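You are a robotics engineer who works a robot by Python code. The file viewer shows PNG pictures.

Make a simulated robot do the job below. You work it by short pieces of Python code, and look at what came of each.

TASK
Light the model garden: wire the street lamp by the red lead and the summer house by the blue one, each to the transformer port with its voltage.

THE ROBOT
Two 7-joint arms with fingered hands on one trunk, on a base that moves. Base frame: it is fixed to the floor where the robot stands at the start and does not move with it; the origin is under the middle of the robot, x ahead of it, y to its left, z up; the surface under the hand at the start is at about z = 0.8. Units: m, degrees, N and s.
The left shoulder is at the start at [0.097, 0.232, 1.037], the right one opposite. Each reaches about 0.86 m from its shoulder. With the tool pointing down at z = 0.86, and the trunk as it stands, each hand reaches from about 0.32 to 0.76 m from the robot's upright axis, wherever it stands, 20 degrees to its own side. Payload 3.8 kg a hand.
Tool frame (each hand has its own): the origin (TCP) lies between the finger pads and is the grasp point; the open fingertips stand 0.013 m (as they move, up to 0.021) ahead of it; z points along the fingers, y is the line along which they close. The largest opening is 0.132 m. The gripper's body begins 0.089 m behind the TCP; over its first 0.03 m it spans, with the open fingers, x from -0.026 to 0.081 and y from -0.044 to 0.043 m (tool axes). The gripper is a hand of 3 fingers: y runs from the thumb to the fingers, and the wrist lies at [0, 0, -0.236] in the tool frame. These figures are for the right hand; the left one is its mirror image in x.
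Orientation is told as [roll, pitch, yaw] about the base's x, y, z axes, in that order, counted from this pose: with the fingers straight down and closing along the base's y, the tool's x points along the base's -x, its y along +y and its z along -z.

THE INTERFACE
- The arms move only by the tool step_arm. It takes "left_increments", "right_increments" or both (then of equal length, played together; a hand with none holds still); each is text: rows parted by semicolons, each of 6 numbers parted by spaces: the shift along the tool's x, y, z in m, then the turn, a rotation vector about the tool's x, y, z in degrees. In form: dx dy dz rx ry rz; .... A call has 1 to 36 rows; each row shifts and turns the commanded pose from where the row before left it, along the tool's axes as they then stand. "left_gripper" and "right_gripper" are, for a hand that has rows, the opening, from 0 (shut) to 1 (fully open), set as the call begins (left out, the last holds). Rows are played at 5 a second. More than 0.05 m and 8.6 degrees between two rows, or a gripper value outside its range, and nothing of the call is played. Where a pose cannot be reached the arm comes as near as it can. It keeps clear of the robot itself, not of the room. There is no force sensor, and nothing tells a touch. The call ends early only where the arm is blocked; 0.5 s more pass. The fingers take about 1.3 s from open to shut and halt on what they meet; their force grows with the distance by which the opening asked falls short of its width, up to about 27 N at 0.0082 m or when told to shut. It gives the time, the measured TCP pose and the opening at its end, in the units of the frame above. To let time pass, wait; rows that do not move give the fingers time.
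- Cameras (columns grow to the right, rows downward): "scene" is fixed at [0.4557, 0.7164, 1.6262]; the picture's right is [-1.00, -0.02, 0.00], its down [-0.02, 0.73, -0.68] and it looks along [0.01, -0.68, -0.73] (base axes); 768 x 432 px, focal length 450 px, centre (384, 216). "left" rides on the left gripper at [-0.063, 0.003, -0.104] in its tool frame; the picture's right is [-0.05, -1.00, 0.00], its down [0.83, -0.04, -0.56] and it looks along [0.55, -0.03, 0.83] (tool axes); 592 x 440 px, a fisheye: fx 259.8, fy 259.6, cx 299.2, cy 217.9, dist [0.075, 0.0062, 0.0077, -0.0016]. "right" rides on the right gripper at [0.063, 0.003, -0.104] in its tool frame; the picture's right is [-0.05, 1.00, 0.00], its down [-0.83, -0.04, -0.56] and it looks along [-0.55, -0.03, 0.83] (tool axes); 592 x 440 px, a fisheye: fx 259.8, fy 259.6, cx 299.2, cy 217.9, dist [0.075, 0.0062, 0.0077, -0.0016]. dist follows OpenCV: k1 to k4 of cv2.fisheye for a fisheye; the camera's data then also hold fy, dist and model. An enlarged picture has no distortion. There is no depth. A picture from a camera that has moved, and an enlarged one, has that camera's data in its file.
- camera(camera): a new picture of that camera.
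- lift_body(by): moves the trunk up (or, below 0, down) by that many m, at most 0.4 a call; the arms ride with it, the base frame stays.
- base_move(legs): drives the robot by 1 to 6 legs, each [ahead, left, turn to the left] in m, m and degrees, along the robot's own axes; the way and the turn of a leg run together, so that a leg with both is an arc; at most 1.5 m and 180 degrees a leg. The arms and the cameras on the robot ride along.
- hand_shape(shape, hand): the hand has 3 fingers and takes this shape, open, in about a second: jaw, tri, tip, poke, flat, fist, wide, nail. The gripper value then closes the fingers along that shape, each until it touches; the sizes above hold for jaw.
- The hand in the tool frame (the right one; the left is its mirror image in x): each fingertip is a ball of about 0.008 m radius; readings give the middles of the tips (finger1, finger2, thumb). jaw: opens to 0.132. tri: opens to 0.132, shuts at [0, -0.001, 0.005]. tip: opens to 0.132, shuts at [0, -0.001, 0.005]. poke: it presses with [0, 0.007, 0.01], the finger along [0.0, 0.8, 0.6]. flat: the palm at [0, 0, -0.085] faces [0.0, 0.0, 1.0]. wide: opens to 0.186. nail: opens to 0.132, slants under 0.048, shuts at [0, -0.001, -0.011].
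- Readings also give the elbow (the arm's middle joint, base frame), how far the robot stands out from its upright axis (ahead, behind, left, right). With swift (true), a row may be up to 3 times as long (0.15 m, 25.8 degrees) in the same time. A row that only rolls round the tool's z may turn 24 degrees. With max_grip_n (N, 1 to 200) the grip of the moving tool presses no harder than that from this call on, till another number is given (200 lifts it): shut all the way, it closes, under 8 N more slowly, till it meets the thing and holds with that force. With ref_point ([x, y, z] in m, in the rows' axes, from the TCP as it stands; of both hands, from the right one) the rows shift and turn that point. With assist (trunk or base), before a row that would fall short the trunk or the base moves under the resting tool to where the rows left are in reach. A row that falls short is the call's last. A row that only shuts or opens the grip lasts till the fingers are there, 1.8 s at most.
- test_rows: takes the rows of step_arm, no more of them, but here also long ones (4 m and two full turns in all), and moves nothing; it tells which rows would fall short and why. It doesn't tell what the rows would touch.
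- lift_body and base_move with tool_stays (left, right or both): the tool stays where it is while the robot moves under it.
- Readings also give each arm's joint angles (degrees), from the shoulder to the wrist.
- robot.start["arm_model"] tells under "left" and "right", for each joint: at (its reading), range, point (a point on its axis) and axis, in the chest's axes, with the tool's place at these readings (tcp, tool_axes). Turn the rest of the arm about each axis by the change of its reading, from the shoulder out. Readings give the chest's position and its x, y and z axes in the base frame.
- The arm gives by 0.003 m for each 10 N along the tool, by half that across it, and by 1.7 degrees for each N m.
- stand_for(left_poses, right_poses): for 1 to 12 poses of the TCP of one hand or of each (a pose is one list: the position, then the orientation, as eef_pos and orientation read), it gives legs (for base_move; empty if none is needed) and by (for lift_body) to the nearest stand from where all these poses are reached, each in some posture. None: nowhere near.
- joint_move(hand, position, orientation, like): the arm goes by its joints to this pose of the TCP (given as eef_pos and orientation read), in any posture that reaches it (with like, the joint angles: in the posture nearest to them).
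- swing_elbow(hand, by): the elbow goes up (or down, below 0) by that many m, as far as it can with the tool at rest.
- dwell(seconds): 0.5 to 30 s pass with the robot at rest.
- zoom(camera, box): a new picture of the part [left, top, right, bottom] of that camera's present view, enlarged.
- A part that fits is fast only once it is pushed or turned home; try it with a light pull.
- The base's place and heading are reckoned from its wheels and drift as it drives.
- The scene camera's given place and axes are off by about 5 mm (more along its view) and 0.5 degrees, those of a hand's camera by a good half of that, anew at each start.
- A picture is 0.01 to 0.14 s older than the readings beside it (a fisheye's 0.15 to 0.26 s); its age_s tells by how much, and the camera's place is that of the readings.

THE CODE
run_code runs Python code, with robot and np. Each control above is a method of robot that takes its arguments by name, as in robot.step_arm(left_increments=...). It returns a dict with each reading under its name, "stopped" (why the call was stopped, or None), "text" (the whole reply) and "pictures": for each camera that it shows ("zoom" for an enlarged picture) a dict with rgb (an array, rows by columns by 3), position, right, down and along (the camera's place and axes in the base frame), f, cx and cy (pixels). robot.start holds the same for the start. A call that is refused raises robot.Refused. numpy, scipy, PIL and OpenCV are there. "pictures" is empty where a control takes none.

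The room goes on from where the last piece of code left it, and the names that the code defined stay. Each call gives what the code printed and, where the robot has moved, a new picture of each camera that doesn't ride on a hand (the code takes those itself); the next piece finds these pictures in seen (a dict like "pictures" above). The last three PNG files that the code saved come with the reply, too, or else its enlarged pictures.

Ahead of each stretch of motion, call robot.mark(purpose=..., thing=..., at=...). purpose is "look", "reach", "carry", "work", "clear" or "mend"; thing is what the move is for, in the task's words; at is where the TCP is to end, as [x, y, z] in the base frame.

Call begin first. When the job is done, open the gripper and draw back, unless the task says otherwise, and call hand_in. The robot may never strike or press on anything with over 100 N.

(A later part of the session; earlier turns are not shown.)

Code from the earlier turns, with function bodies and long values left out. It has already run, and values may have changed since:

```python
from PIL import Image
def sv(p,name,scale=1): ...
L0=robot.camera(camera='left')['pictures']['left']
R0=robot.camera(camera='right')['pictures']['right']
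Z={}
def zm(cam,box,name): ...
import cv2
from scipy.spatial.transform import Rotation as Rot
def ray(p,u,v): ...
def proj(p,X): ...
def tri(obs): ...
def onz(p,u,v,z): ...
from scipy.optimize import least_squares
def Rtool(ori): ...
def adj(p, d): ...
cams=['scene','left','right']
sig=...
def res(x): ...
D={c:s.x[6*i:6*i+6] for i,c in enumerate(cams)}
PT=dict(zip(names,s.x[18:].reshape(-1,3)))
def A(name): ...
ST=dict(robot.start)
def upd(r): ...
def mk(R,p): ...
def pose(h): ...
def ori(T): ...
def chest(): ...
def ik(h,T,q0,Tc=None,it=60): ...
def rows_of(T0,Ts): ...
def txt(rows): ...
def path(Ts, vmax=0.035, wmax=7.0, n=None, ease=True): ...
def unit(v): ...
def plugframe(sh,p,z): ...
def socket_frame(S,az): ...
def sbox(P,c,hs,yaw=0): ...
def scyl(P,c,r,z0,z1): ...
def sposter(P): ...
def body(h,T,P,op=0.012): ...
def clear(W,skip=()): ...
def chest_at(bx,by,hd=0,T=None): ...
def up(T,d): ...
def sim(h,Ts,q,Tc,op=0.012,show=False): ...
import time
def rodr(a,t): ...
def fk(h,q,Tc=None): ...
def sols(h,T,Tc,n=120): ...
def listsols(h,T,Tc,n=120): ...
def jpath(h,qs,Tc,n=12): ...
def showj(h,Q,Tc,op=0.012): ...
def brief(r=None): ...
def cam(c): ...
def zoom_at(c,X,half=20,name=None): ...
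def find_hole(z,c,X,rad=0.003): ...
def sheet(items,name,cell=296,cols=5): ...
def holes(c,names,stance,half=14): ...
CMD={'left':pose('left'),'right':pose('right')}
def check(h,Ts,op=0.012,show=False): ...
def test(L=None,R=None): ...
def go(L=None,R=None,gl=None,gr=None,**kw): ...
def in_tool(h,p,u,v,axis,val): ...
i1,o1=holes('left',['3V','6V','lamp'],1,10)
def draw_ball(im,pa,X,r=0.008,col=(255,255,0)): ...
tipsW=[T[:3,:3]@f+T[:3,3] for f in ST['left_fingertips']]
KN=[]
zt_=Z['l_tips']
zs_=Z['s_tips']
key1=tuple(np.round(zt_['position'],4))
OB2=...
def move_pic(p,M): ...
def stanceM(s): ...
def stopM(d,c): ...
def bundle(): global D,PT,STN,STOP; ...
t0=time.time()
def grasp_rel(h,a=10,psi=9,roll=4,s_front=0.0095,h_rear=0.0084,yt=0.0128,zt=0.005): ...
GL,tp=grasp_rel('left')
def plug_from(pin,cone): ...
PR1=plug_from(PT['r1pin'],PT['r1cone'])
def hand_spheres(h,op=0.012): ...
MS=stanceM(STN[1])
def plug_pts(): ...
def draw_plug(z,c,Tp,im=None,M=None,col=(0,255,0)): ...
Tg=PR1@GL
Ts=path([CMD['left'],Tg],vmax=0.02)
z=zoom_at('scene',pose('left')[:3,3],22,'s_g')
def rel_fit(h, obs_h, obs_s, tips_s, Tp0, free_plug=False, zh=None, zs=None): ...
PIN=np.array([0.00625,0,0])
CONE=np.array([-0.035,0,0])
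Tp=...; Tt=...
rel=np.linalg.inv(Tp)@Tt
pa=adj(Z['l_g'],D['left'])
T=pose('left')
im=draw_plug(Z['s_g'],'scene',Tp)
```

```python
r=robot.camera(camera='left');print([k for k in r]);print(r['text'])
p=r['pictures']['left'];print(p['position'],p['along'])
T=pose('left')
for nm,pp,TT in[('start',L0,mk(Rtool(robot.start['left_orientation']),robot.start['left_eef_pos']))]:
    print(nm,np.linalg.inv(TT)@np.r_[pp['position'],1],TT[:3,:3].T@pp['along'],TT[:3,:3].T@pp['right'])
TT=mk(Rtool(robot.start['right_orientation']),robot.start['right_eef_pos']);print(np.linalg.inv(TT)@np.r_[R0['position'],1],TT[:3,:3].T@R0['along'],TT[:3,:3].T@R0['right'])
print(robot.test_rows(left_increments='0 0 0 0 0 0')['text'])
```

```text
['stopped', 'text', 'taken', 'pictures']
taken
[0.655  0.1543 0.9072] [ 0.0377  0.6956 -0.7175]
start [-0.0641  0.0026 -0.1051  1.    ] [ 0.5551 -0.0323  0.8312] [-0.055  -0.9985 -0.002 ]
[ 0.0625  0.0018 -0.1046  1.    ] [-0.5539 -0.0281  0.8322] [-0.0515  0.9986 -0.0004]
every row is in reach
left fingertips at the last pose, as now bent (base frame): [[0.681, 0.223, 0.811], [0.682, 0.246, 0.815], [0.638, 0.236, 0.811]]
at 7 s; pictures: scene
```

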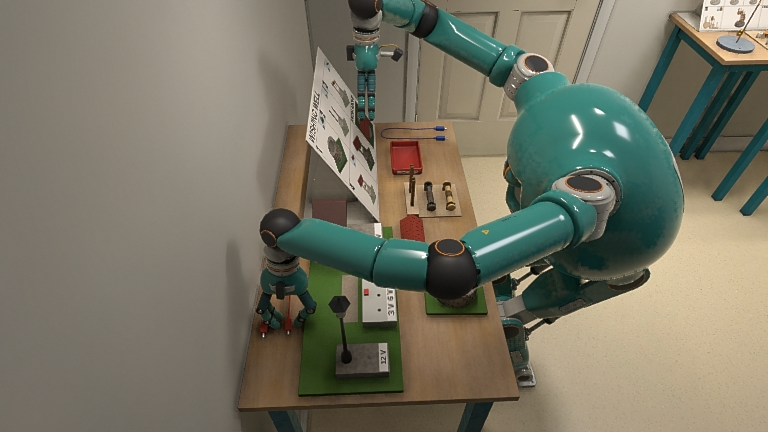

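```python
def picT(p):
    M=np.array([p['right'],p['down'],p['along']],float).T;U,_,Vt=np.linalg.svd(M);return mk(U@Vt,p['position'])
al=unit([0.5540,-0.0295,0.8320]);ri=np.array([-0.0525,-0.9986,0]);ri=unit(ri-al*(ri@al))
MOUNT={'left':mk(np.array([ri,np.cross(al,ri),al]).T,[-0.0632,0.0028,-0.1043])}
al=al*[-1,1,1];ri=ri*[1,-1,-1];MOUNT['right']=mk(np.array([ri,np.cross(al,ri),al]).T,[0.0632,0.0028,-0.1043])
def tool_of(h,p): return picT(p)@np.linalg.inv(MOUNT[h])
tips26=np.array([[-0.012,0.0208,0.005],[0.012,0.0208,0.005],[0,-0.0218,0.004]])
KN=[]
key2=tuple(np.round(Z['l_g']['position'],4))
for zh,zs,key,uh,us in[(zt_,zs_,key1,[(251,385),(264,705),(921,587)],[(662,343),(637,430),(860,394)]),(Z['l_g'],Z['s_g'],key2,[(270,377),(281,697),(938,581)],[(586,347),(539,519),(964,457)])]:
    T=tool_of('left',zh);W=[T[:3,:3]@f+T[:3,3] for f in tips26]
    for X,uv in zip(W,uh): KN.append(('left',zh,X,uv[0]/2,uv[1]/2,4.0,1,key))
    for X,uv in zip(W,us): KN.append(('scene',zs,X,uv[0]/2,uv[1]/2,zs['f']*0.0005,1,key))
OB2+=[('r1pin','left',1,Z['l_g'],661/2,741/2,2.5),('r1cone','left',1,Z['l_g'],606/2,272/2,2.5),('r1pin','scene',0,Z['s_g'],387,346,2),('r1cone','scene',0,Z['s_g'],394,170,2),('r2pin','scene',0,Z['s_g'],141,371,2)]
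bundle()
MS=stanceM(STN[1])
Tt=MS@stopM(STOP[key2],np.array(key2))@tool_of('left',Z['l_g'])
PIN=np.array([0.007,0,0]);CONE=np.array([-0.0343,0,0])
def plug_from(pin,cone):
    p=unit(np.r_[(pin-cone)[:2],0]);m=(pin+cone)/2;return plugframe(m+p*(0.0343-0.02065),p,[0,0,-1])
def plug_pts(): return np.array([[x,y,z] for x in(0,-0.0253) for y in(-0.0059,0.0059) for z in(-0.0059,0.0059)])
PR1=plug_from(PT['r1pin'],PT['r1cone']);PR2=plug_from(PT['r2pin'],PT['r2cone'])
rel=np.linalg.inv(PR1)@Tt
print('rel',rel[:3,3]*1000,'want',GL[:3,3]*1000,[ (rel@np.r_[f,1])[:3]*1000 for f in tips26],Tt[:3,3],(MS@pose('left'))[:3,3])
print(zt_['position'],Z['l_g']['position'])
```

```text
cost 68.30684717134345 max 4.372193797788668 stance [[ 0.      0.      0.    ]
 [-0.0003 -0.0004  0.0002]]
scene [ 0.0027 -0.0011 -0.0042] [0.8229 0.1162 0.1593]
left [ 0.0009 -0.0023 -0.001 ] [-0.2708  0.0083 -0.1313]
right [-0.0009 -0.0008 -0.0006] [ 0.1823 -0.0681  0.0681]
(np.float64(0.4485), np.float64(-0.2702), np.float64(1.1263)) [ 0.0107 -0.2705 -0.1329] [-0.0086  0.0014  0.0024]
(np.float64(0.4486), np.float64(-0.1511), np.float64(1.1263)) [0.0506 0.1659 0.1576] [ 0.0047  0.0016 -0.0088]
(np.float64(0.5907), np.float64(0.2703), np.float64(1.1699)) [-0.1574 -0.7286 -1.2779] [ 0.0196 -0.0176  0.0004]
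(np.float64(0.5911), np.float64(0.1499), np.float64(1.1689)) [ 0.2695 -0.5139  0.166 ] [-0.0158 -0.0067 -0.0123]
(np.float64(0.6538), np.float64(0.1527), np.float64(0.9924)) [-0.7888  0.3805  0.336 ] [0.0152 0.0253 0.0305]
(np.float64(0.655), np.float64(0.1543), np.float64(0.9072)) [0.2601 0.1434 1.5307] [ 0.0111 -0.0034 -0.0026]
12V [0.4757 0.1489 0.8389] [0.0008 0.0008 0.0007]
3V [0.4715 0.2208 0.8389] [0.0008 0.0008 0.0007]
6V [0.4735 0.1849 0.839 ] [0.0008 0.0008 0.0007]
b1cone [ 0.3217 -0.408   0.8082] [0.0021 0.0028 0.0008]
b1pin [ 0.2803 -0.4072  0.8081] [0.0022 0.0028 0.0008]
b2cone [ 0.3203 -0.4586  0.8082] [0.0023 0.003  0.0008]
b2pin [ 0.2792 -0.4581  0.8081] [0.0023 0.0031 0.0008]
button [0.4999 0.18   0.8453] [0.0008 0.0009 0.001 ]
house [0.5048 0.0294 0.839 ] [0.001  0.001  0.0007]
lamp [0.4876 0.3239 0.8389] [0.0008 0.0008 0.0007]
lamptop [0.5306 0.3269 1.0436] [0.0006 0.0007 0.0007]
r1cone [0.6611 0.2195 0.808 ] [0.0009 0.0008 0.0007]
r1pin [0.6555 0.2607 0.8078] [0.0008 0.0008 0.0007]
r2cone [0.7104 0.2262 0.8082] [0.001  0.0009 0.0007]
r2pin [0.7051 0.2676 0.808 ] [0.0009 0.0009 0.0007]
wellslot [0.3464 0.1552 0.8608] [0.0011 0.001  0.001 ]
rel [-18.7901   1.4969  -9.8313] want [-20.1056  -0.7952  -8.6628] [array([-32.8949,  20.7634,  -4.2194]), array([-9.544 , 24.1816, -8.5842]), array([-14.6819, -19.5854,  -4.3631])] [0.6604 0.2352 0.8177] [0.6588 0.2347 0.817 ]
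[0.6538 0.1527 0.9924] [0.655  0.1543 0.9072]
at 7 s; pictures: none, as the robot has not moved
```

```python
CMD['left']=up(Tt,0.0009)
Tg=PR1@GL
print((Tg[:3,3]-CMD['left'][:3,3])*1000,np.degrees(Rot.from_matrix(Tg[:3,:3]@CMD['left'][:3,:3].T).as_rotvec()))
r=go(path([CMD['left'],Tg],n=2,ease=False))
cam('left');z=zoom_at('left',pose('left')[:3,3],75,'l_g2');Tc_=tool_of('left',z)
im=draw_plug(z,'left',PR1,M=CMD['left']@np.linalg.inv(Tc_));pa=adj(z,D['left'])
for f in tips26: draw_ball(im,pa,Tc_[:3,:3]@f+Tc_[:3,3])
Image.fromarray(im).resize((1184,1184),Image.LANCZOS).save('l_g2.png')
cam('scene');z=zoom_at('scene',pose('left')[:3,3],22,'s_g2')
im=draw_plug(z,'scene',PR1)
for f in tips26: draw_ball(im,adj(z,D['scene']),(CMD['left']@np.r_[f,1])[:3])
Image.fromarray(im).resize((1536,864),Image.LANCZOS).save('s_g2.png')
print(Tc_[:3,3],CMD['left'][:3,3])
```

```text
[-2.0939 -1.6125 -2.0685] [0.1237 0.111  0.0677]
left t 7.9 pos [0.6576, 0.2323, 0.8166] err mm [-0.7 -1.3  0. ] deg [ 0.1  -0.18 -0.1 ] w 0.0253 tips [[-0.0114, 0.0214, 0.0051], [0.0129, 0.0208, 0.0047], [-0.0008, -0.021, 0.0034]] q [118.8, 66.6, -88.6, 67.8, -89.0, 84.6, -153.5] elbow [0.3607, 0.2941, 1.0763] chest [0.0511, -0.1221, 1.0241]
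[0.6587 0.2327 0.8158] [0.6583 0.2336 0.8166]
at 8 s; pictures: scene, l_g2.png, s_g2.png
```

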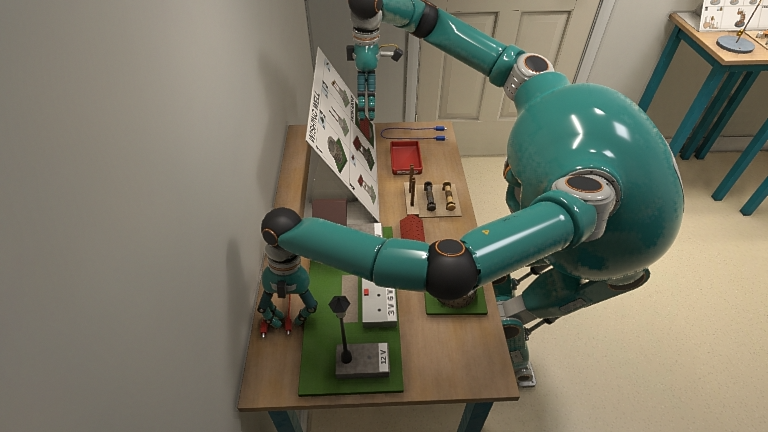

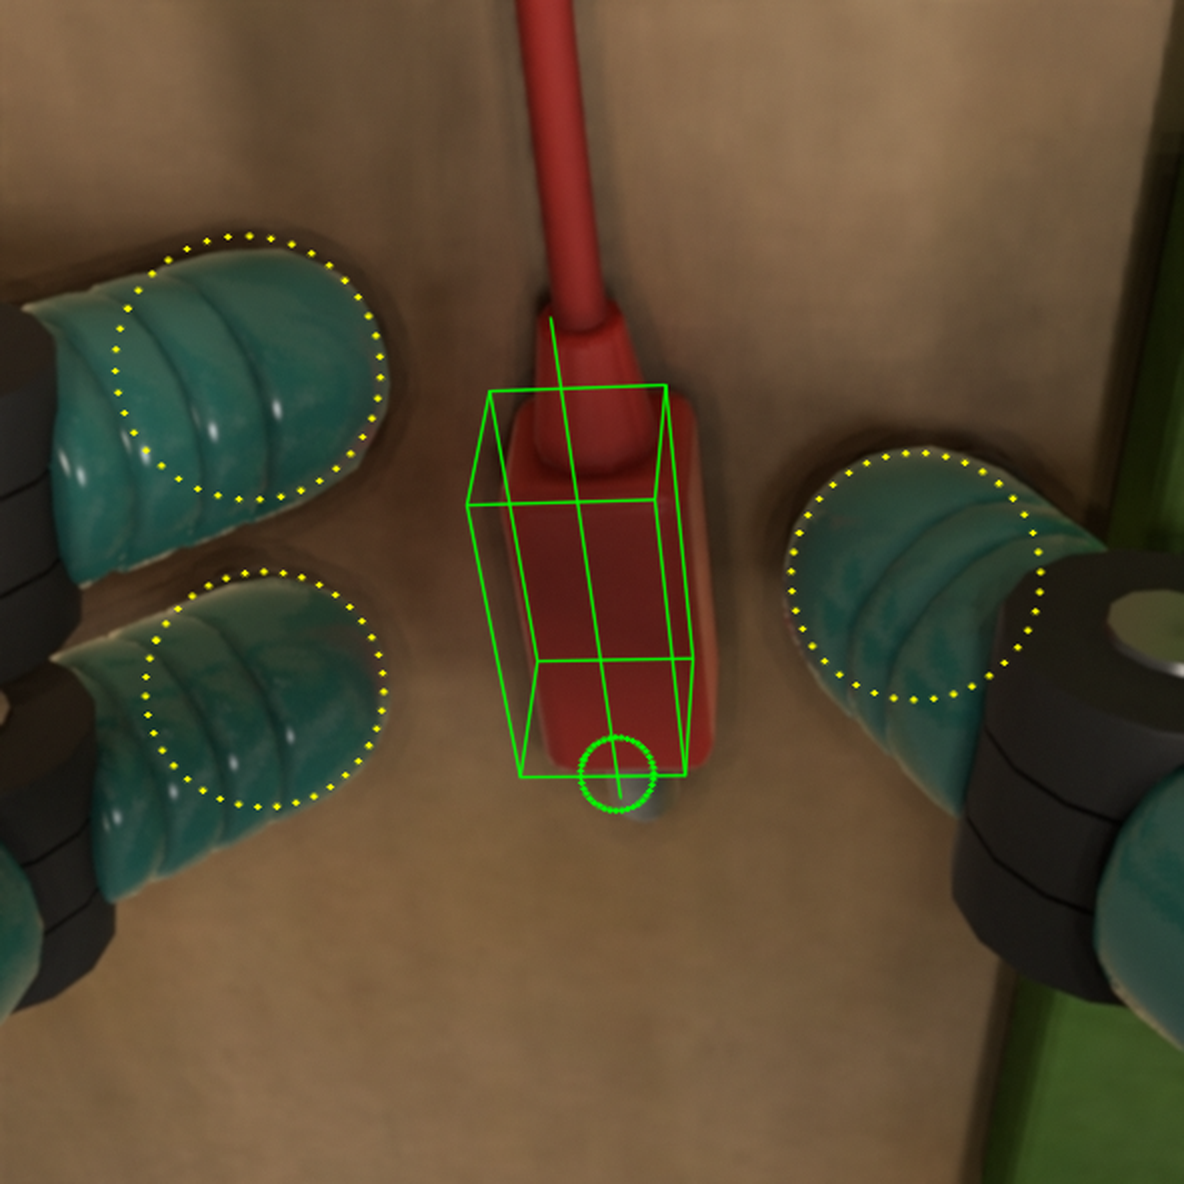

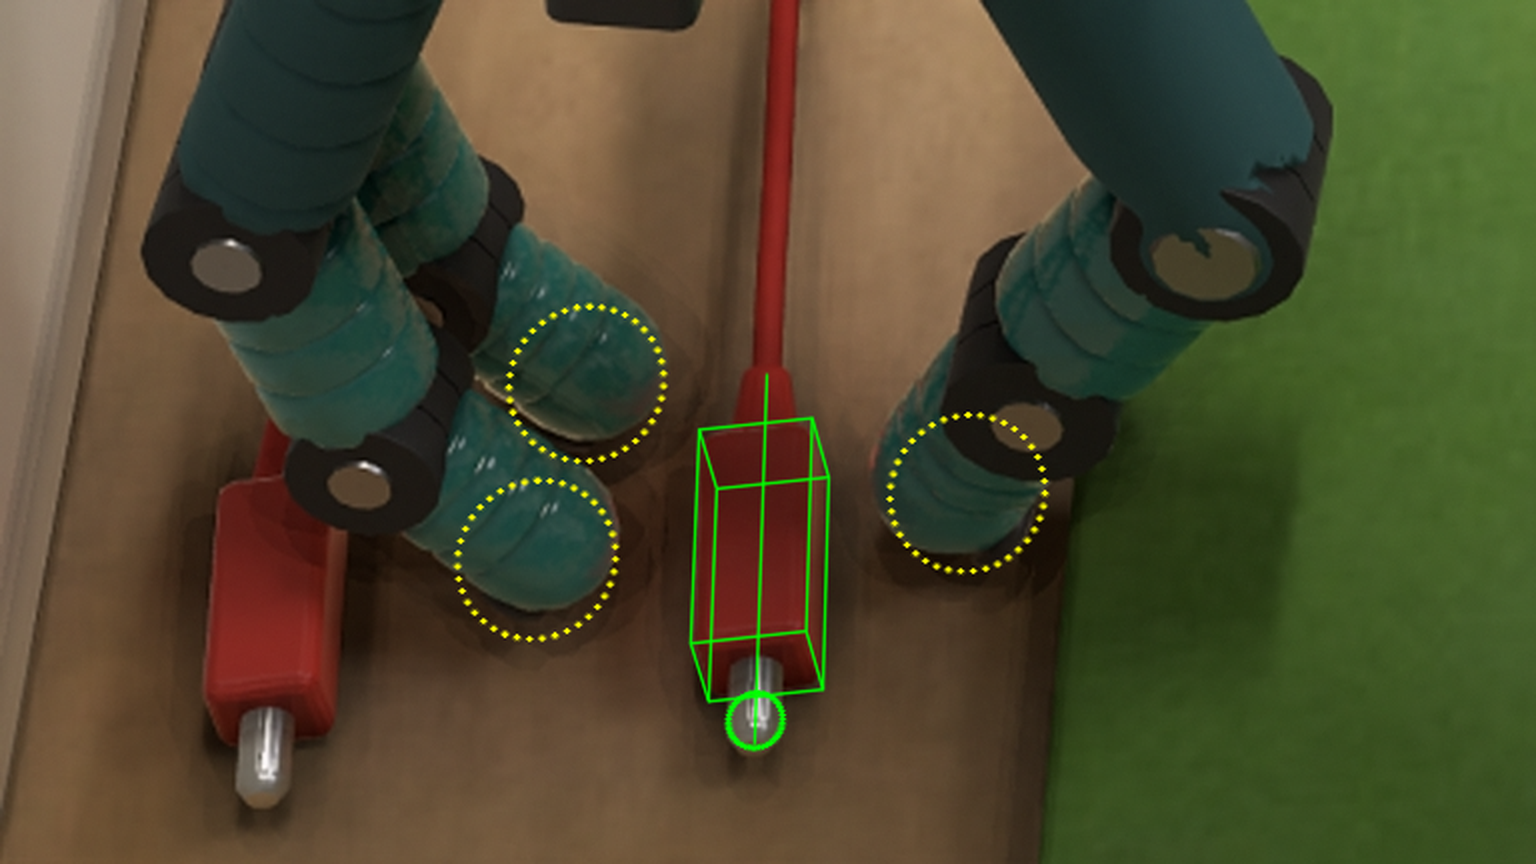

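```python
CMD['left']=up(CMD['left'],[0.0012,-0.0018,0.0])
Tg=up(PR1@GL,[0.0002,-0.0008,0])
z0=mk(np.eye(3),[0,0,0])
r=go([Tg,Tg,Tg,Tg],gl=0.0,max_grip_n=7)
def look(h,tag,Tp=None,half=60,sh=22):
    cam(h);T=pose(h);z=zoom_at(h,(T@[0.008*(1 if h=='left' else -1),0,0.007,1])[:3],half,h[0]+'_'+tag)
    Image.fromarray(z['rgb']).resize((1184,1184),Image.LANCZOS).save(h[0]+'_'+tag+'.png')
    cam('scene');z=zoom_at('scene',T[:3,3],sh,'s_'+tag)
    Image.fromarray(z['rgb']).resize((1536,864),Image.LANCZOS).save('s_'+tag+'.png')
look('left','c1')
```

```text
left t 9.2 pos [0.6572, 0.2321, 0.8166] err mm [-1.3 -0.7  0. ] deg [-0.   -0.18 -0.1 ] w 0.0048 tips [[-0.0116, 0.0107, 0.0047], [0.0126, 0.0116, 0.0057], [-0.0002, -0.0125, 0.0039]] q [118.8, 66.9, -88.5, 68.2, -88.9, 84.5, -153.4] elbow [0.3601, 0.2932, 1.0741] chest [0.051, -0.1222, 1.0241]
at 9 s; pictures: scene, l_c1.png, s_c1.png
```

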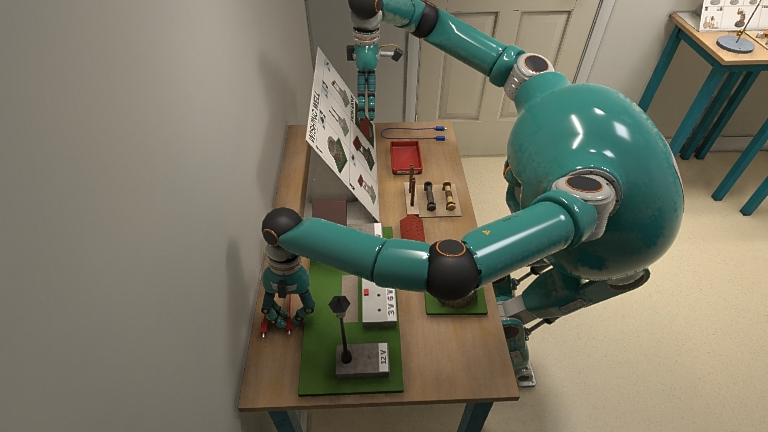

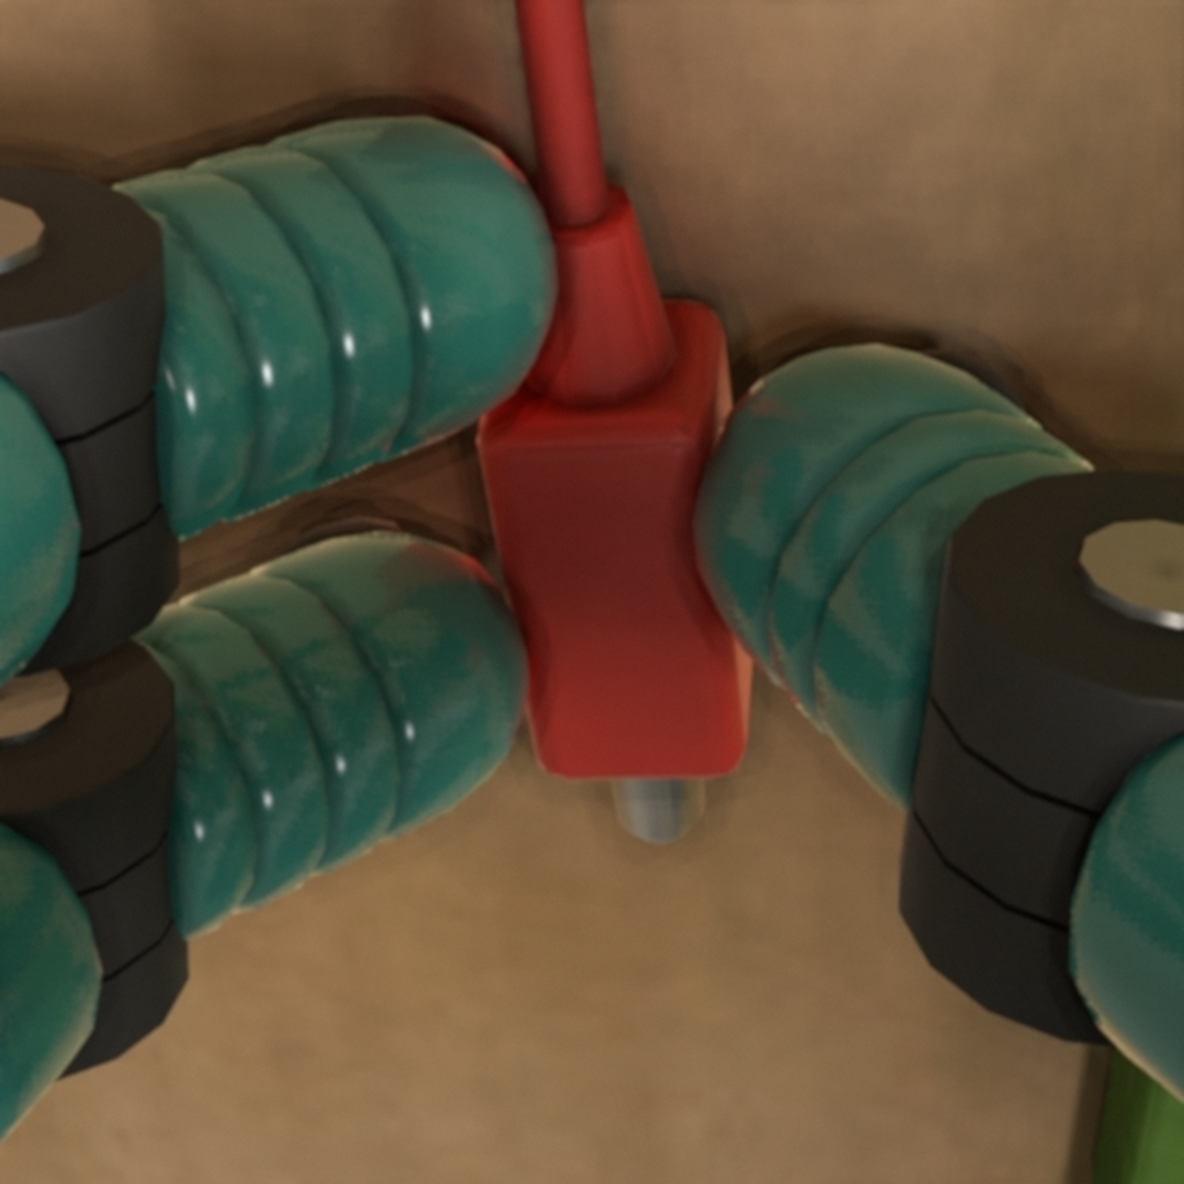

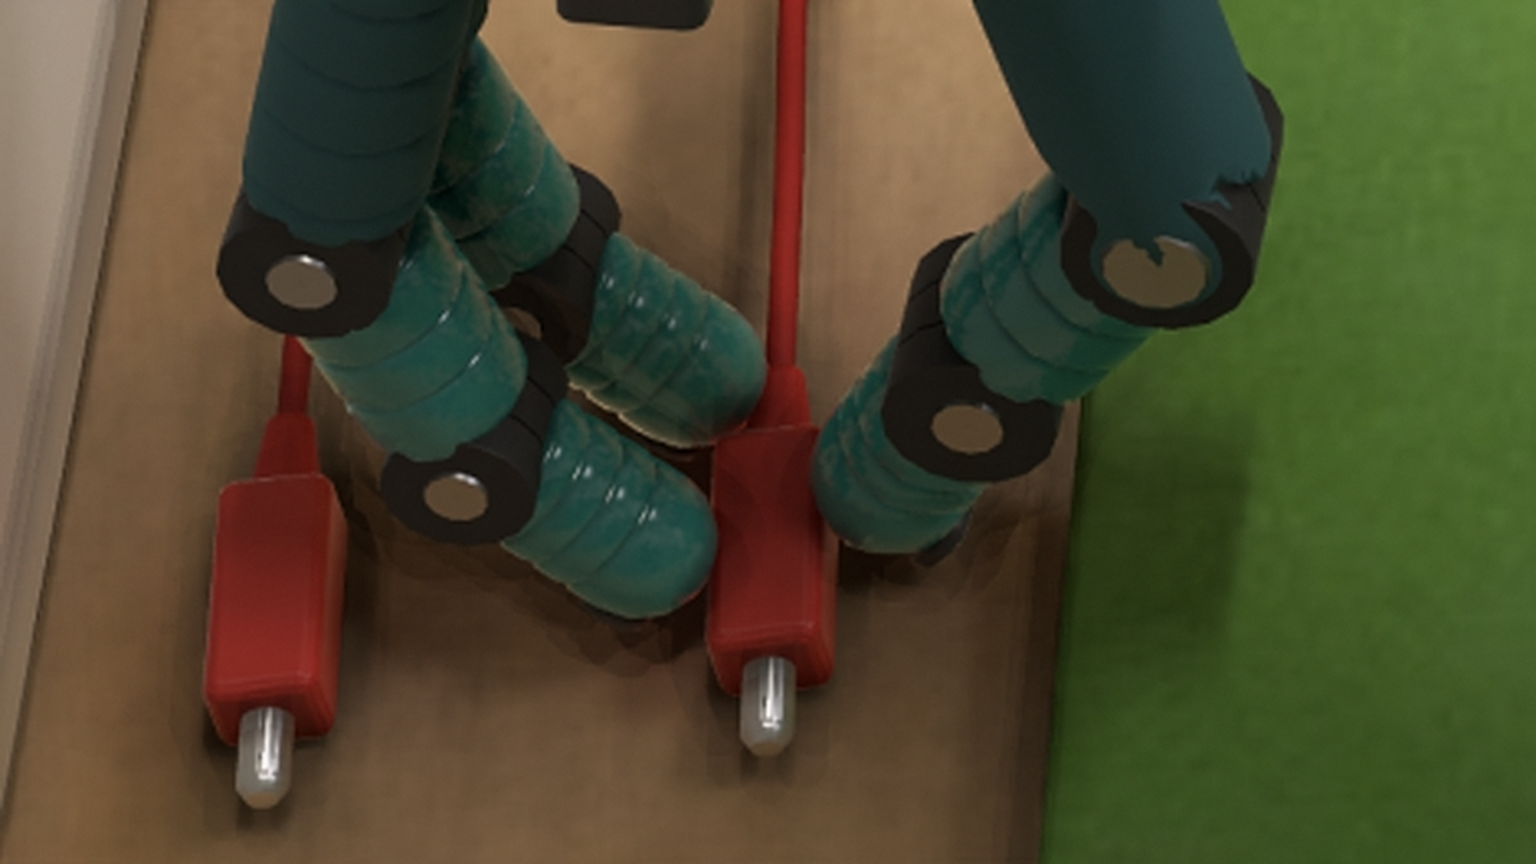

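```python
robot.mark(purpose='carry',thing='red lead plug to the street lamp socket',at=list((socket_frame(PT['lamp'],148)@GL)[:3,3]))
T0=CMD['left']
r=go([T0,T0,up(T0,0.004),up(T0,0.012),up(T0,0.023),up(T0,0.032),up(T0,0.036)],gl=0.0,max_grip_n=15)
look('left','c2')
```

```text
left t 11.1 pos [0.6578, 0.233, 0.8493] err mm [-0.7  0.2 -3.3] deg [-0.2  -0.08 -0.08] w 0.0007 tips [[-0.012, 0.0048, 0.0027], [0.0114, 0.0097, 0.0066], [0.0002, -0.0055, 0.0022]] q [122.9, 67.2, -89.7, 66.9, -87.1, 87.4, -154.7] elbow [0.3589, 0.2948, 1.0909] chest [0.0514, -0.1221, 1.0238]
at 11 s; pictures: scene, l_c2.png, s_c2.png
```

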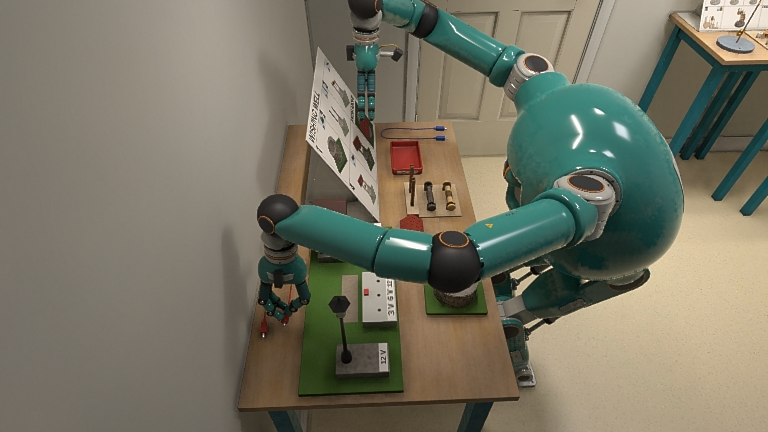

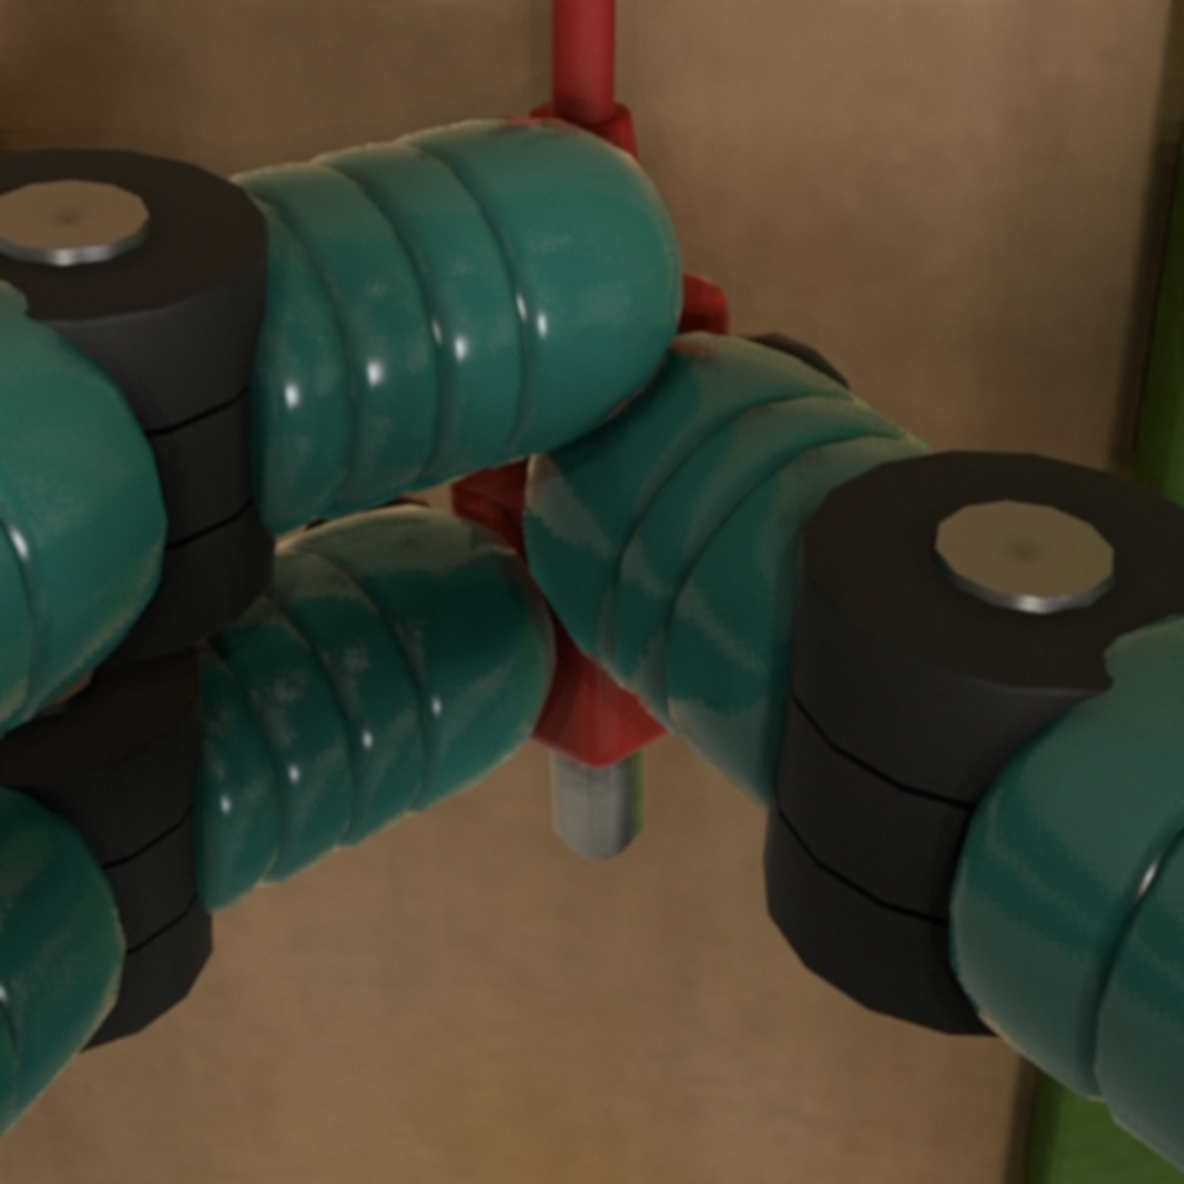

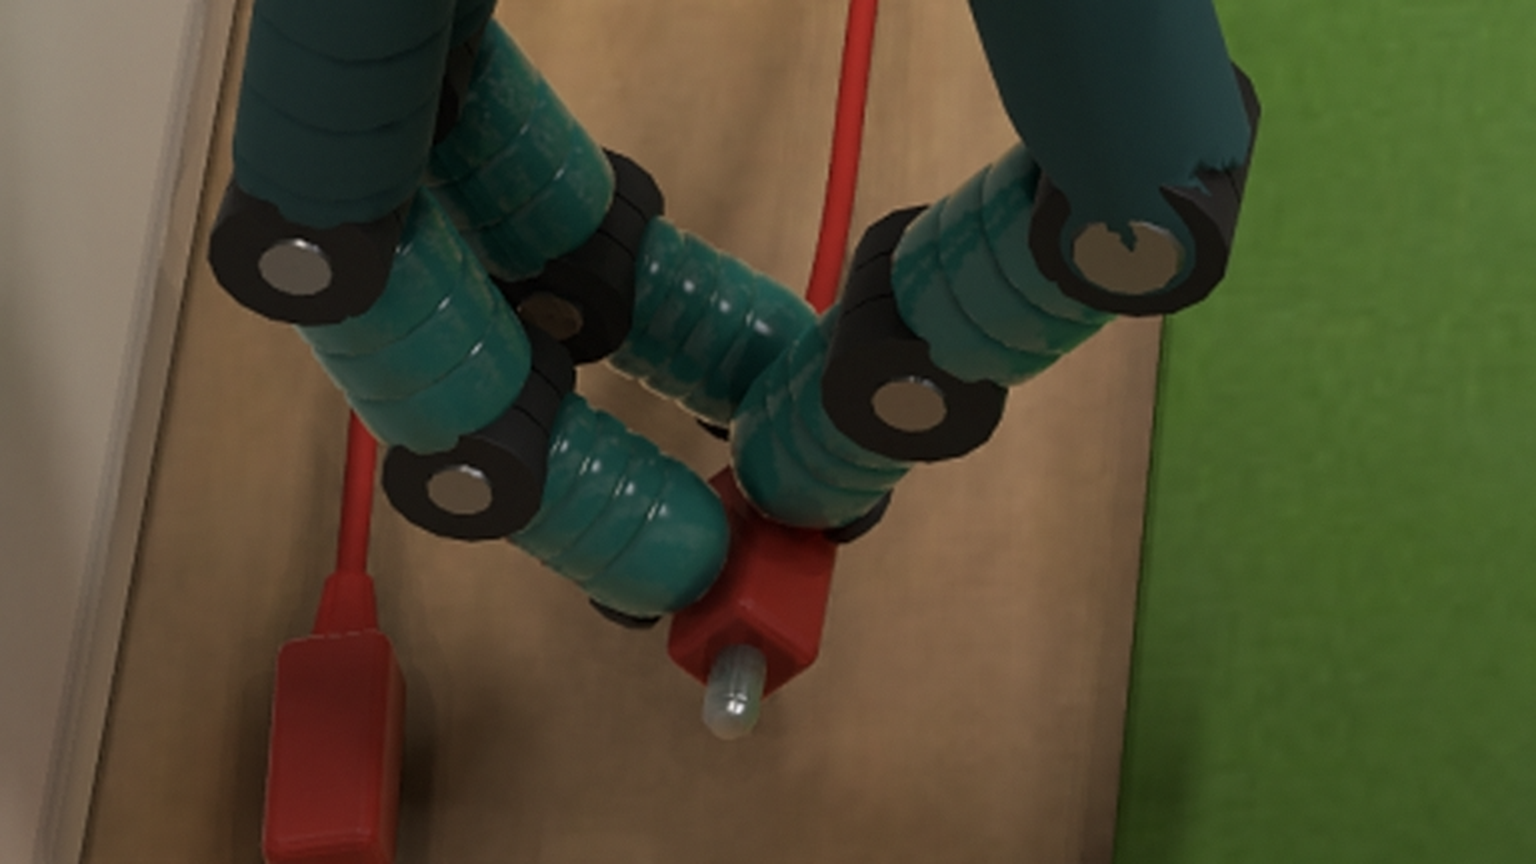

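```python
def fit_inhand(h,zh,zs,oh,os_,Tw):
    ph=move_pic(adj(zh,D[h]),Tw@np.linalg.inv(tool_of(h,zh)));ps=adj(zs,D['scene'])
    out=[]
    for a,b in zip(oh,os_):
        X,e=tri([(ph,)+tuple(a),(ps,)+tuple(b)]);out.append((np.linalg.inv(Tw)@np.r_[X,1])[:3]);print(out[-1]*1000,e*1000)
    return out
Tw=MS@tool_of('left',Z['l_c2']);print(Tw[:3,3])
o=fit_inhand('left',Z['l_c2'],Z['s_c2'],[(598/2,815/2),(600/2,765/2),(540/2,495/2)],[(732/2,708/2),(748/2,605/2),(745/2,490/2)],Tw)
cam('scene')
zm('scene',[352,100,388,128],'s_rh')
z=zm('scene',[266,302,302,328],'s_lh')
cam('right');z=zm('right',[125,185,185,245],'r_th')
```

```text
[0.6583 0.2317 0.8493]
[27.7477 -1.6967 11.084 ] [0.3827 0.3827]
[19.4096 -1.6453  5.2729] [0.1518 0.1518]
[2.999  2.2445 6.9263] [0.0414 0.0414]
at 11 s; pictures: s_rh.png, s_lh.png, r_th.png
```

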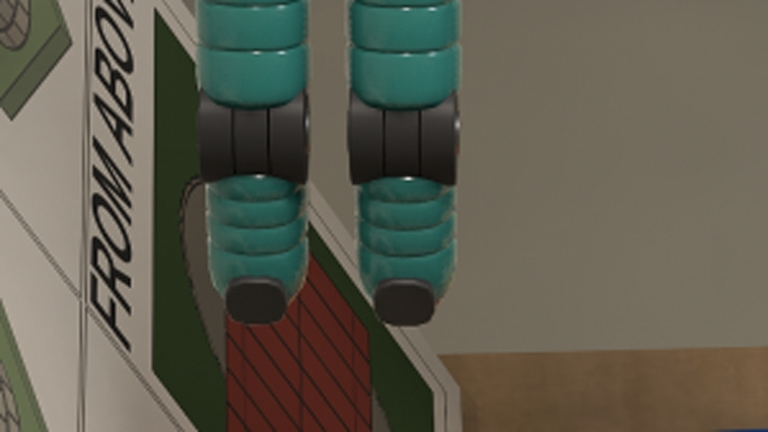

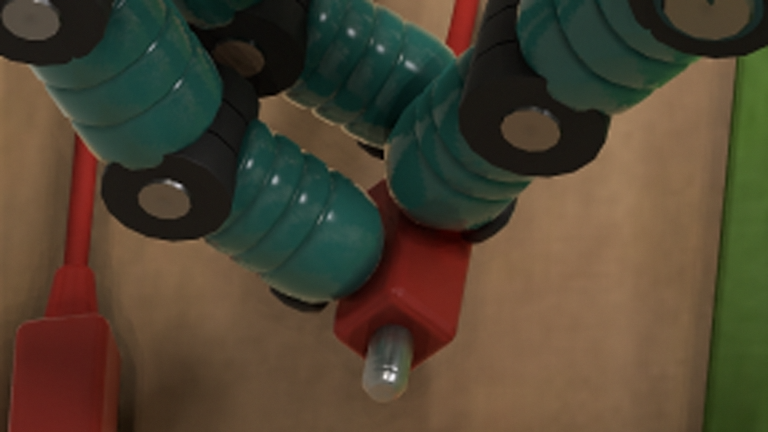

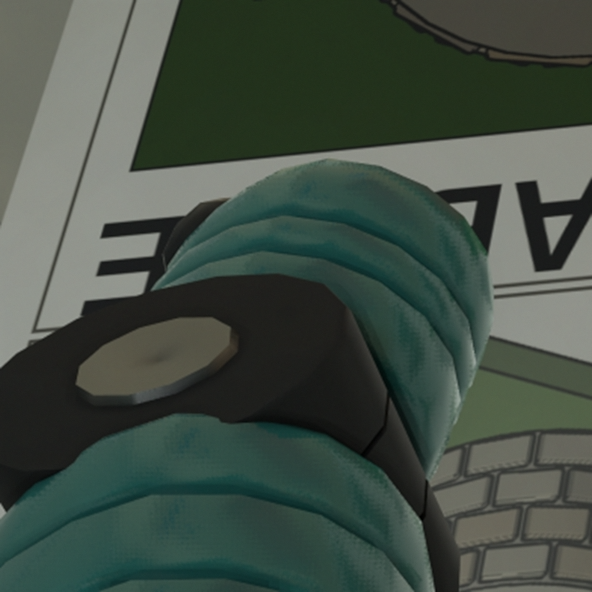

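```python
def tips_fit(h,zh,zs,uh,us,tips):
    # tool pose from the scene picture's ball centres + reading; hand camera re-aligned on the balls
    T=MS@tool_of(h,zh);ps=adj(zs,D['scene'])
    return T,ps
for tag,zh,zs,oh,os_,uh,us,tips in[
 ('g',Z['l_g'],Z['s_g'],[(661,741),(606,272)],[(774,692),(788,340)],[(270,377),(281,697),(938,581)],[(586,347),(539,519),(964,457)],tips26),
 ('g2',Z['l_g2'],Z['s_g2'],[(637,787),(578,320)],[(754,726),(767,380)],[(261,378),(272,694),(921,581)],[(592,366),(545,535),(956,470)],tips26),
 ('c1',Z['l_c1'],Z['s_c1'],[(659,797),(577,214)],[(767,728),(783,380)],[(400,274),(388,677),(865,514)],[(690,372),(641,542),(896,470)],np.array([[-0.012,0.0107,0.0047],[0.012,0.0116,0.0057],[0,-0.0125,0.0039]]))]:
    T=MS@tool_of('left',zh);ph=move_pic(adj(zh,D['left']),MS);ps=adj(zs,D['scene'])
    Xp=[tri([(ph,a[0]/2,a[1]/2),(ps,b[0]/2,b[1]/2)]) for a,b in zip(oh,os_)]
    Xt=[tri([(ph,a[0]/2,a[1]/2),(ps,b[0]/2,b[1]/2)]) for a,b in zip(uh,us)]
    Pp=plug_from(Xp[0][0],Xp[1][0]);print(tag,'plug',Xp[0][0],Xp[1][0],np.linalg.norm(Xp[0][0]-Xp[1][0]))
    for (X,e),f in zip(Xt,tips): print('   tip s,l,h',((np.linalg.inv(Pp)@np.r_[X,1])[:3]*[-1000,1000,-1000]+[0,0,6]).round(1),'tool',((np.linalg.inv(T)@np.r_[X,1])[:3]*1000).round(1),f*1000,e.round(4))
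```

```text
g plug [0.6554 0.2598 0.8054] [0.6608 0.2183 0.8057] 0.04178830918908366
   tip s,l,h [32.  20.2 12.3] tool [-12.1  20.3   3.6] [-12.   20.8   5. ] [0.0005 0.0005]
   tip s,l,h [ 9.1 23.4 16.9] tool [11.5 20.2  3.3] [12.  20.8  5. ] [0.0002 0.0002]
   tip s,l,h [ 14.4 -20.   12.4] tool [ -0.3 -22.    2.7] [  0.  -21.8   4. ] [0.0006 0.0006]
g2 plug [0.6548 0.2602 0.8073] [0.6604 0.2188 0.8063] 0.04184571857883696
   tip s,l,h [35.  18.2 10.8] tool [-12.1  20.1   3.5] [-12.   20.8   5. ] [0.0003 0.0003]
   tip s,l,h [12.4 21.5 15.4] tool [11.3 20.1  3.3] [12.  20.8  5. ] [0.0001 0.0001]
   tip s,l,h [ 17.7 -20.9  11.4] tool [ -0.7 -21.1   2. ] [  0.  -21.8   4. ] [0.0008 0.0008]
c1 plug [0.6537 0.2608 0.8079] [0.659  0.2197 0.8078] 0.04142984692151915
   tip s,l,h [33.9  8.7  9.7] tool [-13.1  10.5   2.6] [-12.   10.7   4.7] [0.0007 0.0007]
   tip s,l,h [11.3 12.2 14.1] tool [10.2 10.9  2.6] [12.  11.6  5.7] [0.0006 0.0006]
   tip s,l,h [ 19.1 -13.1  10.7] tool [ -1.5 -13.2   2. ] [  0.  -12.5   3.9] [0.0003 0.0003]
at 11 s; pictures: none, as the robot has not moved
```

```python
robot.mark(purpose='look',thing='nail pinch for the plugs',at=list(pose('right')[:3,3]))
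r=upd(robot.hand_shape(shape='nail',hand='right'));print(ST['right_width'],ST['right_fingertips'])
CMD['right']=pose('right')
r=go(R=[CMD['right']],gr=0.17)
cam('right');T=pose('right');z=zoom_at('right',(T@[0,0,-0.015,1])[:3],130,'r_nail')
Image.fromarray(z['rgb']).resize((1184,1184),Image.LANCZOS).save('r_nail.png')
cam('scene');z=zoom_at('scene',T[:3,3]+[0,0,0.02],22,'s_nail')
Image.fromarray(z['rgb']).resize((1536,864),Image.LANCZOS).save('s_nail.png')
print(ST['left_fingertips'])
```

```text
0.1319 [[0.0121, 0.0742, 0.0054], [-0.0112, 0.0746, 0.0053], [0.0003, -0.0747, 0.0044]]
right t 14.6 pos [0.511, -0.2741, 1.0205] err mm [0. 0. 0.] deg [0. 0. 0.] w 0.0221 tips [[0.0124, 0.0178, -0.0113], [-0.012, 0.0172, -0.0127], [0.0, -0.0187, -0.0128]] q [127.6, 61.1, -56.6, 91.1, 106.0, -115.3, -25.4] elbow [0.3717, -0.5018, 1.1229] chest [0.0514, -0.1221, 1.0238]
[[-0.012, 0.0048, 0.0027], [0.0114, 0.0097, 0.0066], [0.0002, -0.0055, 0.0022]]
at 15 s; pictures: scene, r_nail.png, s_nail.png
```

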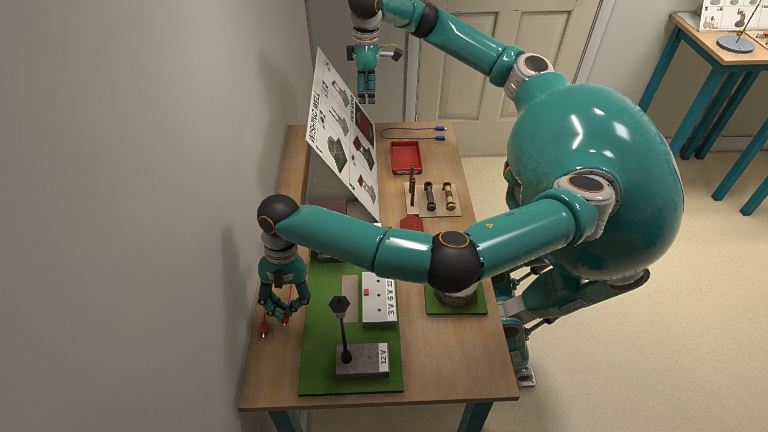

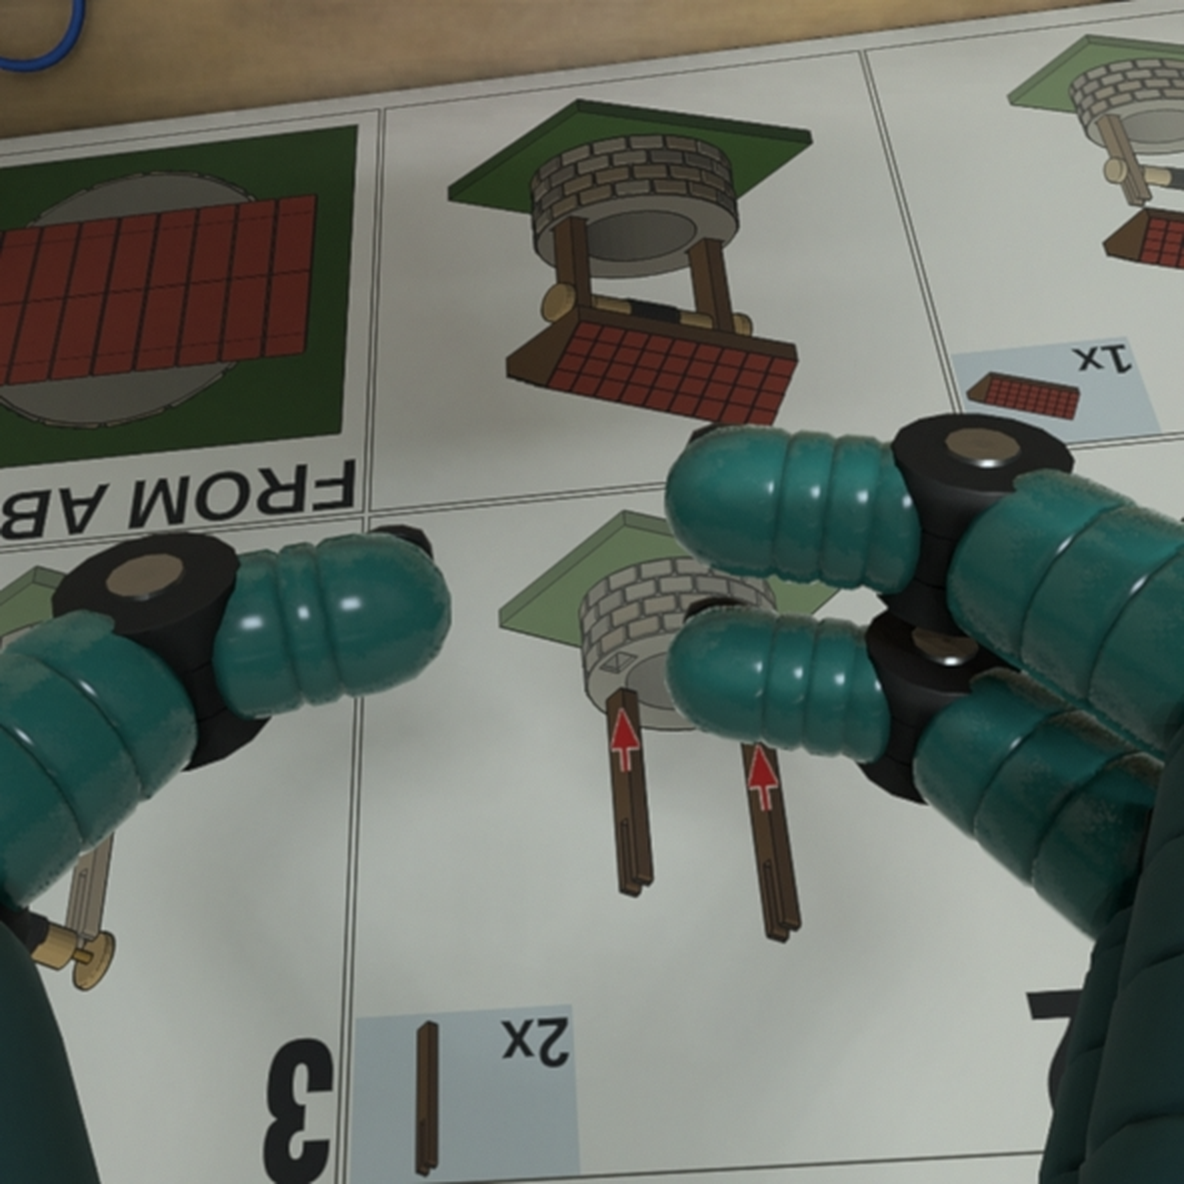

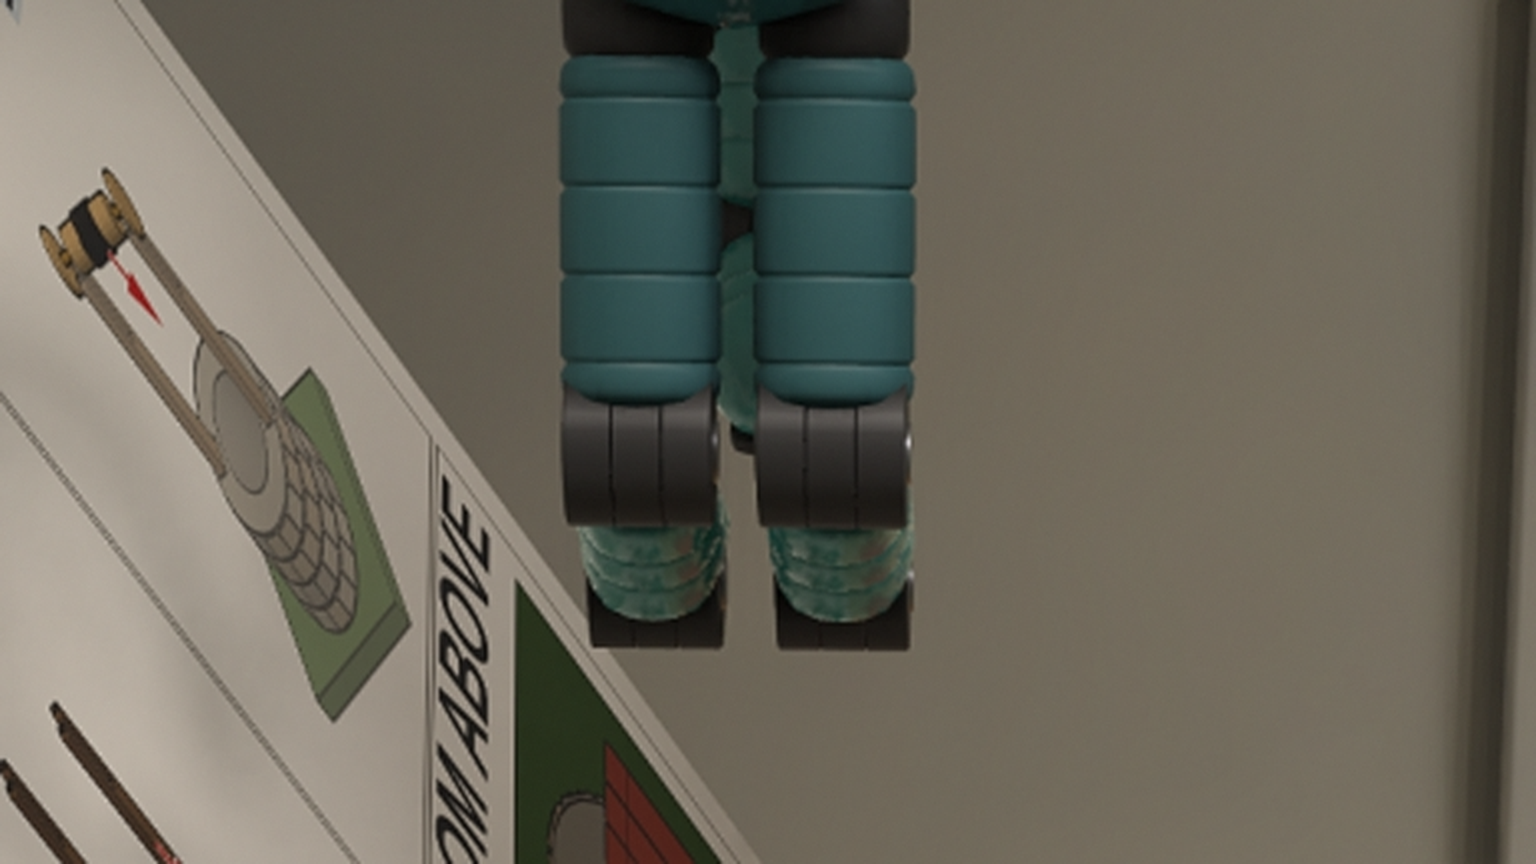

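```python
robot.mark(purpose='mend',thing='red lead plug, rolled in the fingers: set down and grip anew',at=[0.658,0.233,0.83])
CMD['left']=MS@pose('left');CMD['left'][:3,3]=(CMD['left'][:3,3]+Tw[:3,3])/2
T0=CMD['left']
r=go(path([T0,up(T0,-0.0205)],vmax=0.01))
T0=CMD['left']
r=go([T0,T0,T0,up(T0,0.004),up(T0,0.014),up(T0,0.026),up(T0,0.032)],gl=0.2)
r=upd(robot.hand_shape(shape='nail',hand='left'));print(ST['left_width'],ST['left_eef_pos'])
cam('left');z=zoom_at('left',PR1[:3,3]-PR1[:3,0]*0.013,60,'l_p')
Image.fromarray(z['rgb']).resize((1184,1184),Image.LANCZOS).save('l_p.png')
cam('scene');z=zoom_at('scene',PR1[:3,3]+[0.02,-0.013,0],22,'s_p')
Image.fromarray(z['rgb']).resize((1536,864),Image.LANCZOS).save('s_p.png')
```

```text
left t 15.8 pos [0.6578, 0.2329, 0.8294] err mm [-0.1  0.6  0.6] deg [ 0.1  -0.   -0.01] w 0.0007 tips [[-0.012, 0.0048, 0.0027], [0.0114, 0.0097, 0.0066], [0.0002, -0.0055, 0.0022]] q [120.8, 67.1, -89.9, 67.9, -87.8, 85.3, -153.8] elbow [0.3622, 0.2965, 1.0852] chest [0.0514, -0.1221, 1.0238]
left t 18.2 pos [0.6575, 0.2333, 0.8612] err mm [-0.4  1.   0.4] deg [-0.1   0.2   0.02] w 0.0272 tips [[-0.0123, 0.0208, 0.0055], [0.0117, 0.0209, 0.005], [0.001, -0.022, 0.0035]] q [123.6, 67.6, -88.9, 67.1, -87.2, 88.9, -154.9] elbow [0.3575, 0.2927, 1.0945] chest [0.0514, -0.1221, 1.0238]
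0.1241 [0.6575, 0.2333, 0.8611]
at 19 s; pictures: scene, l_p.png, s_p.png
```

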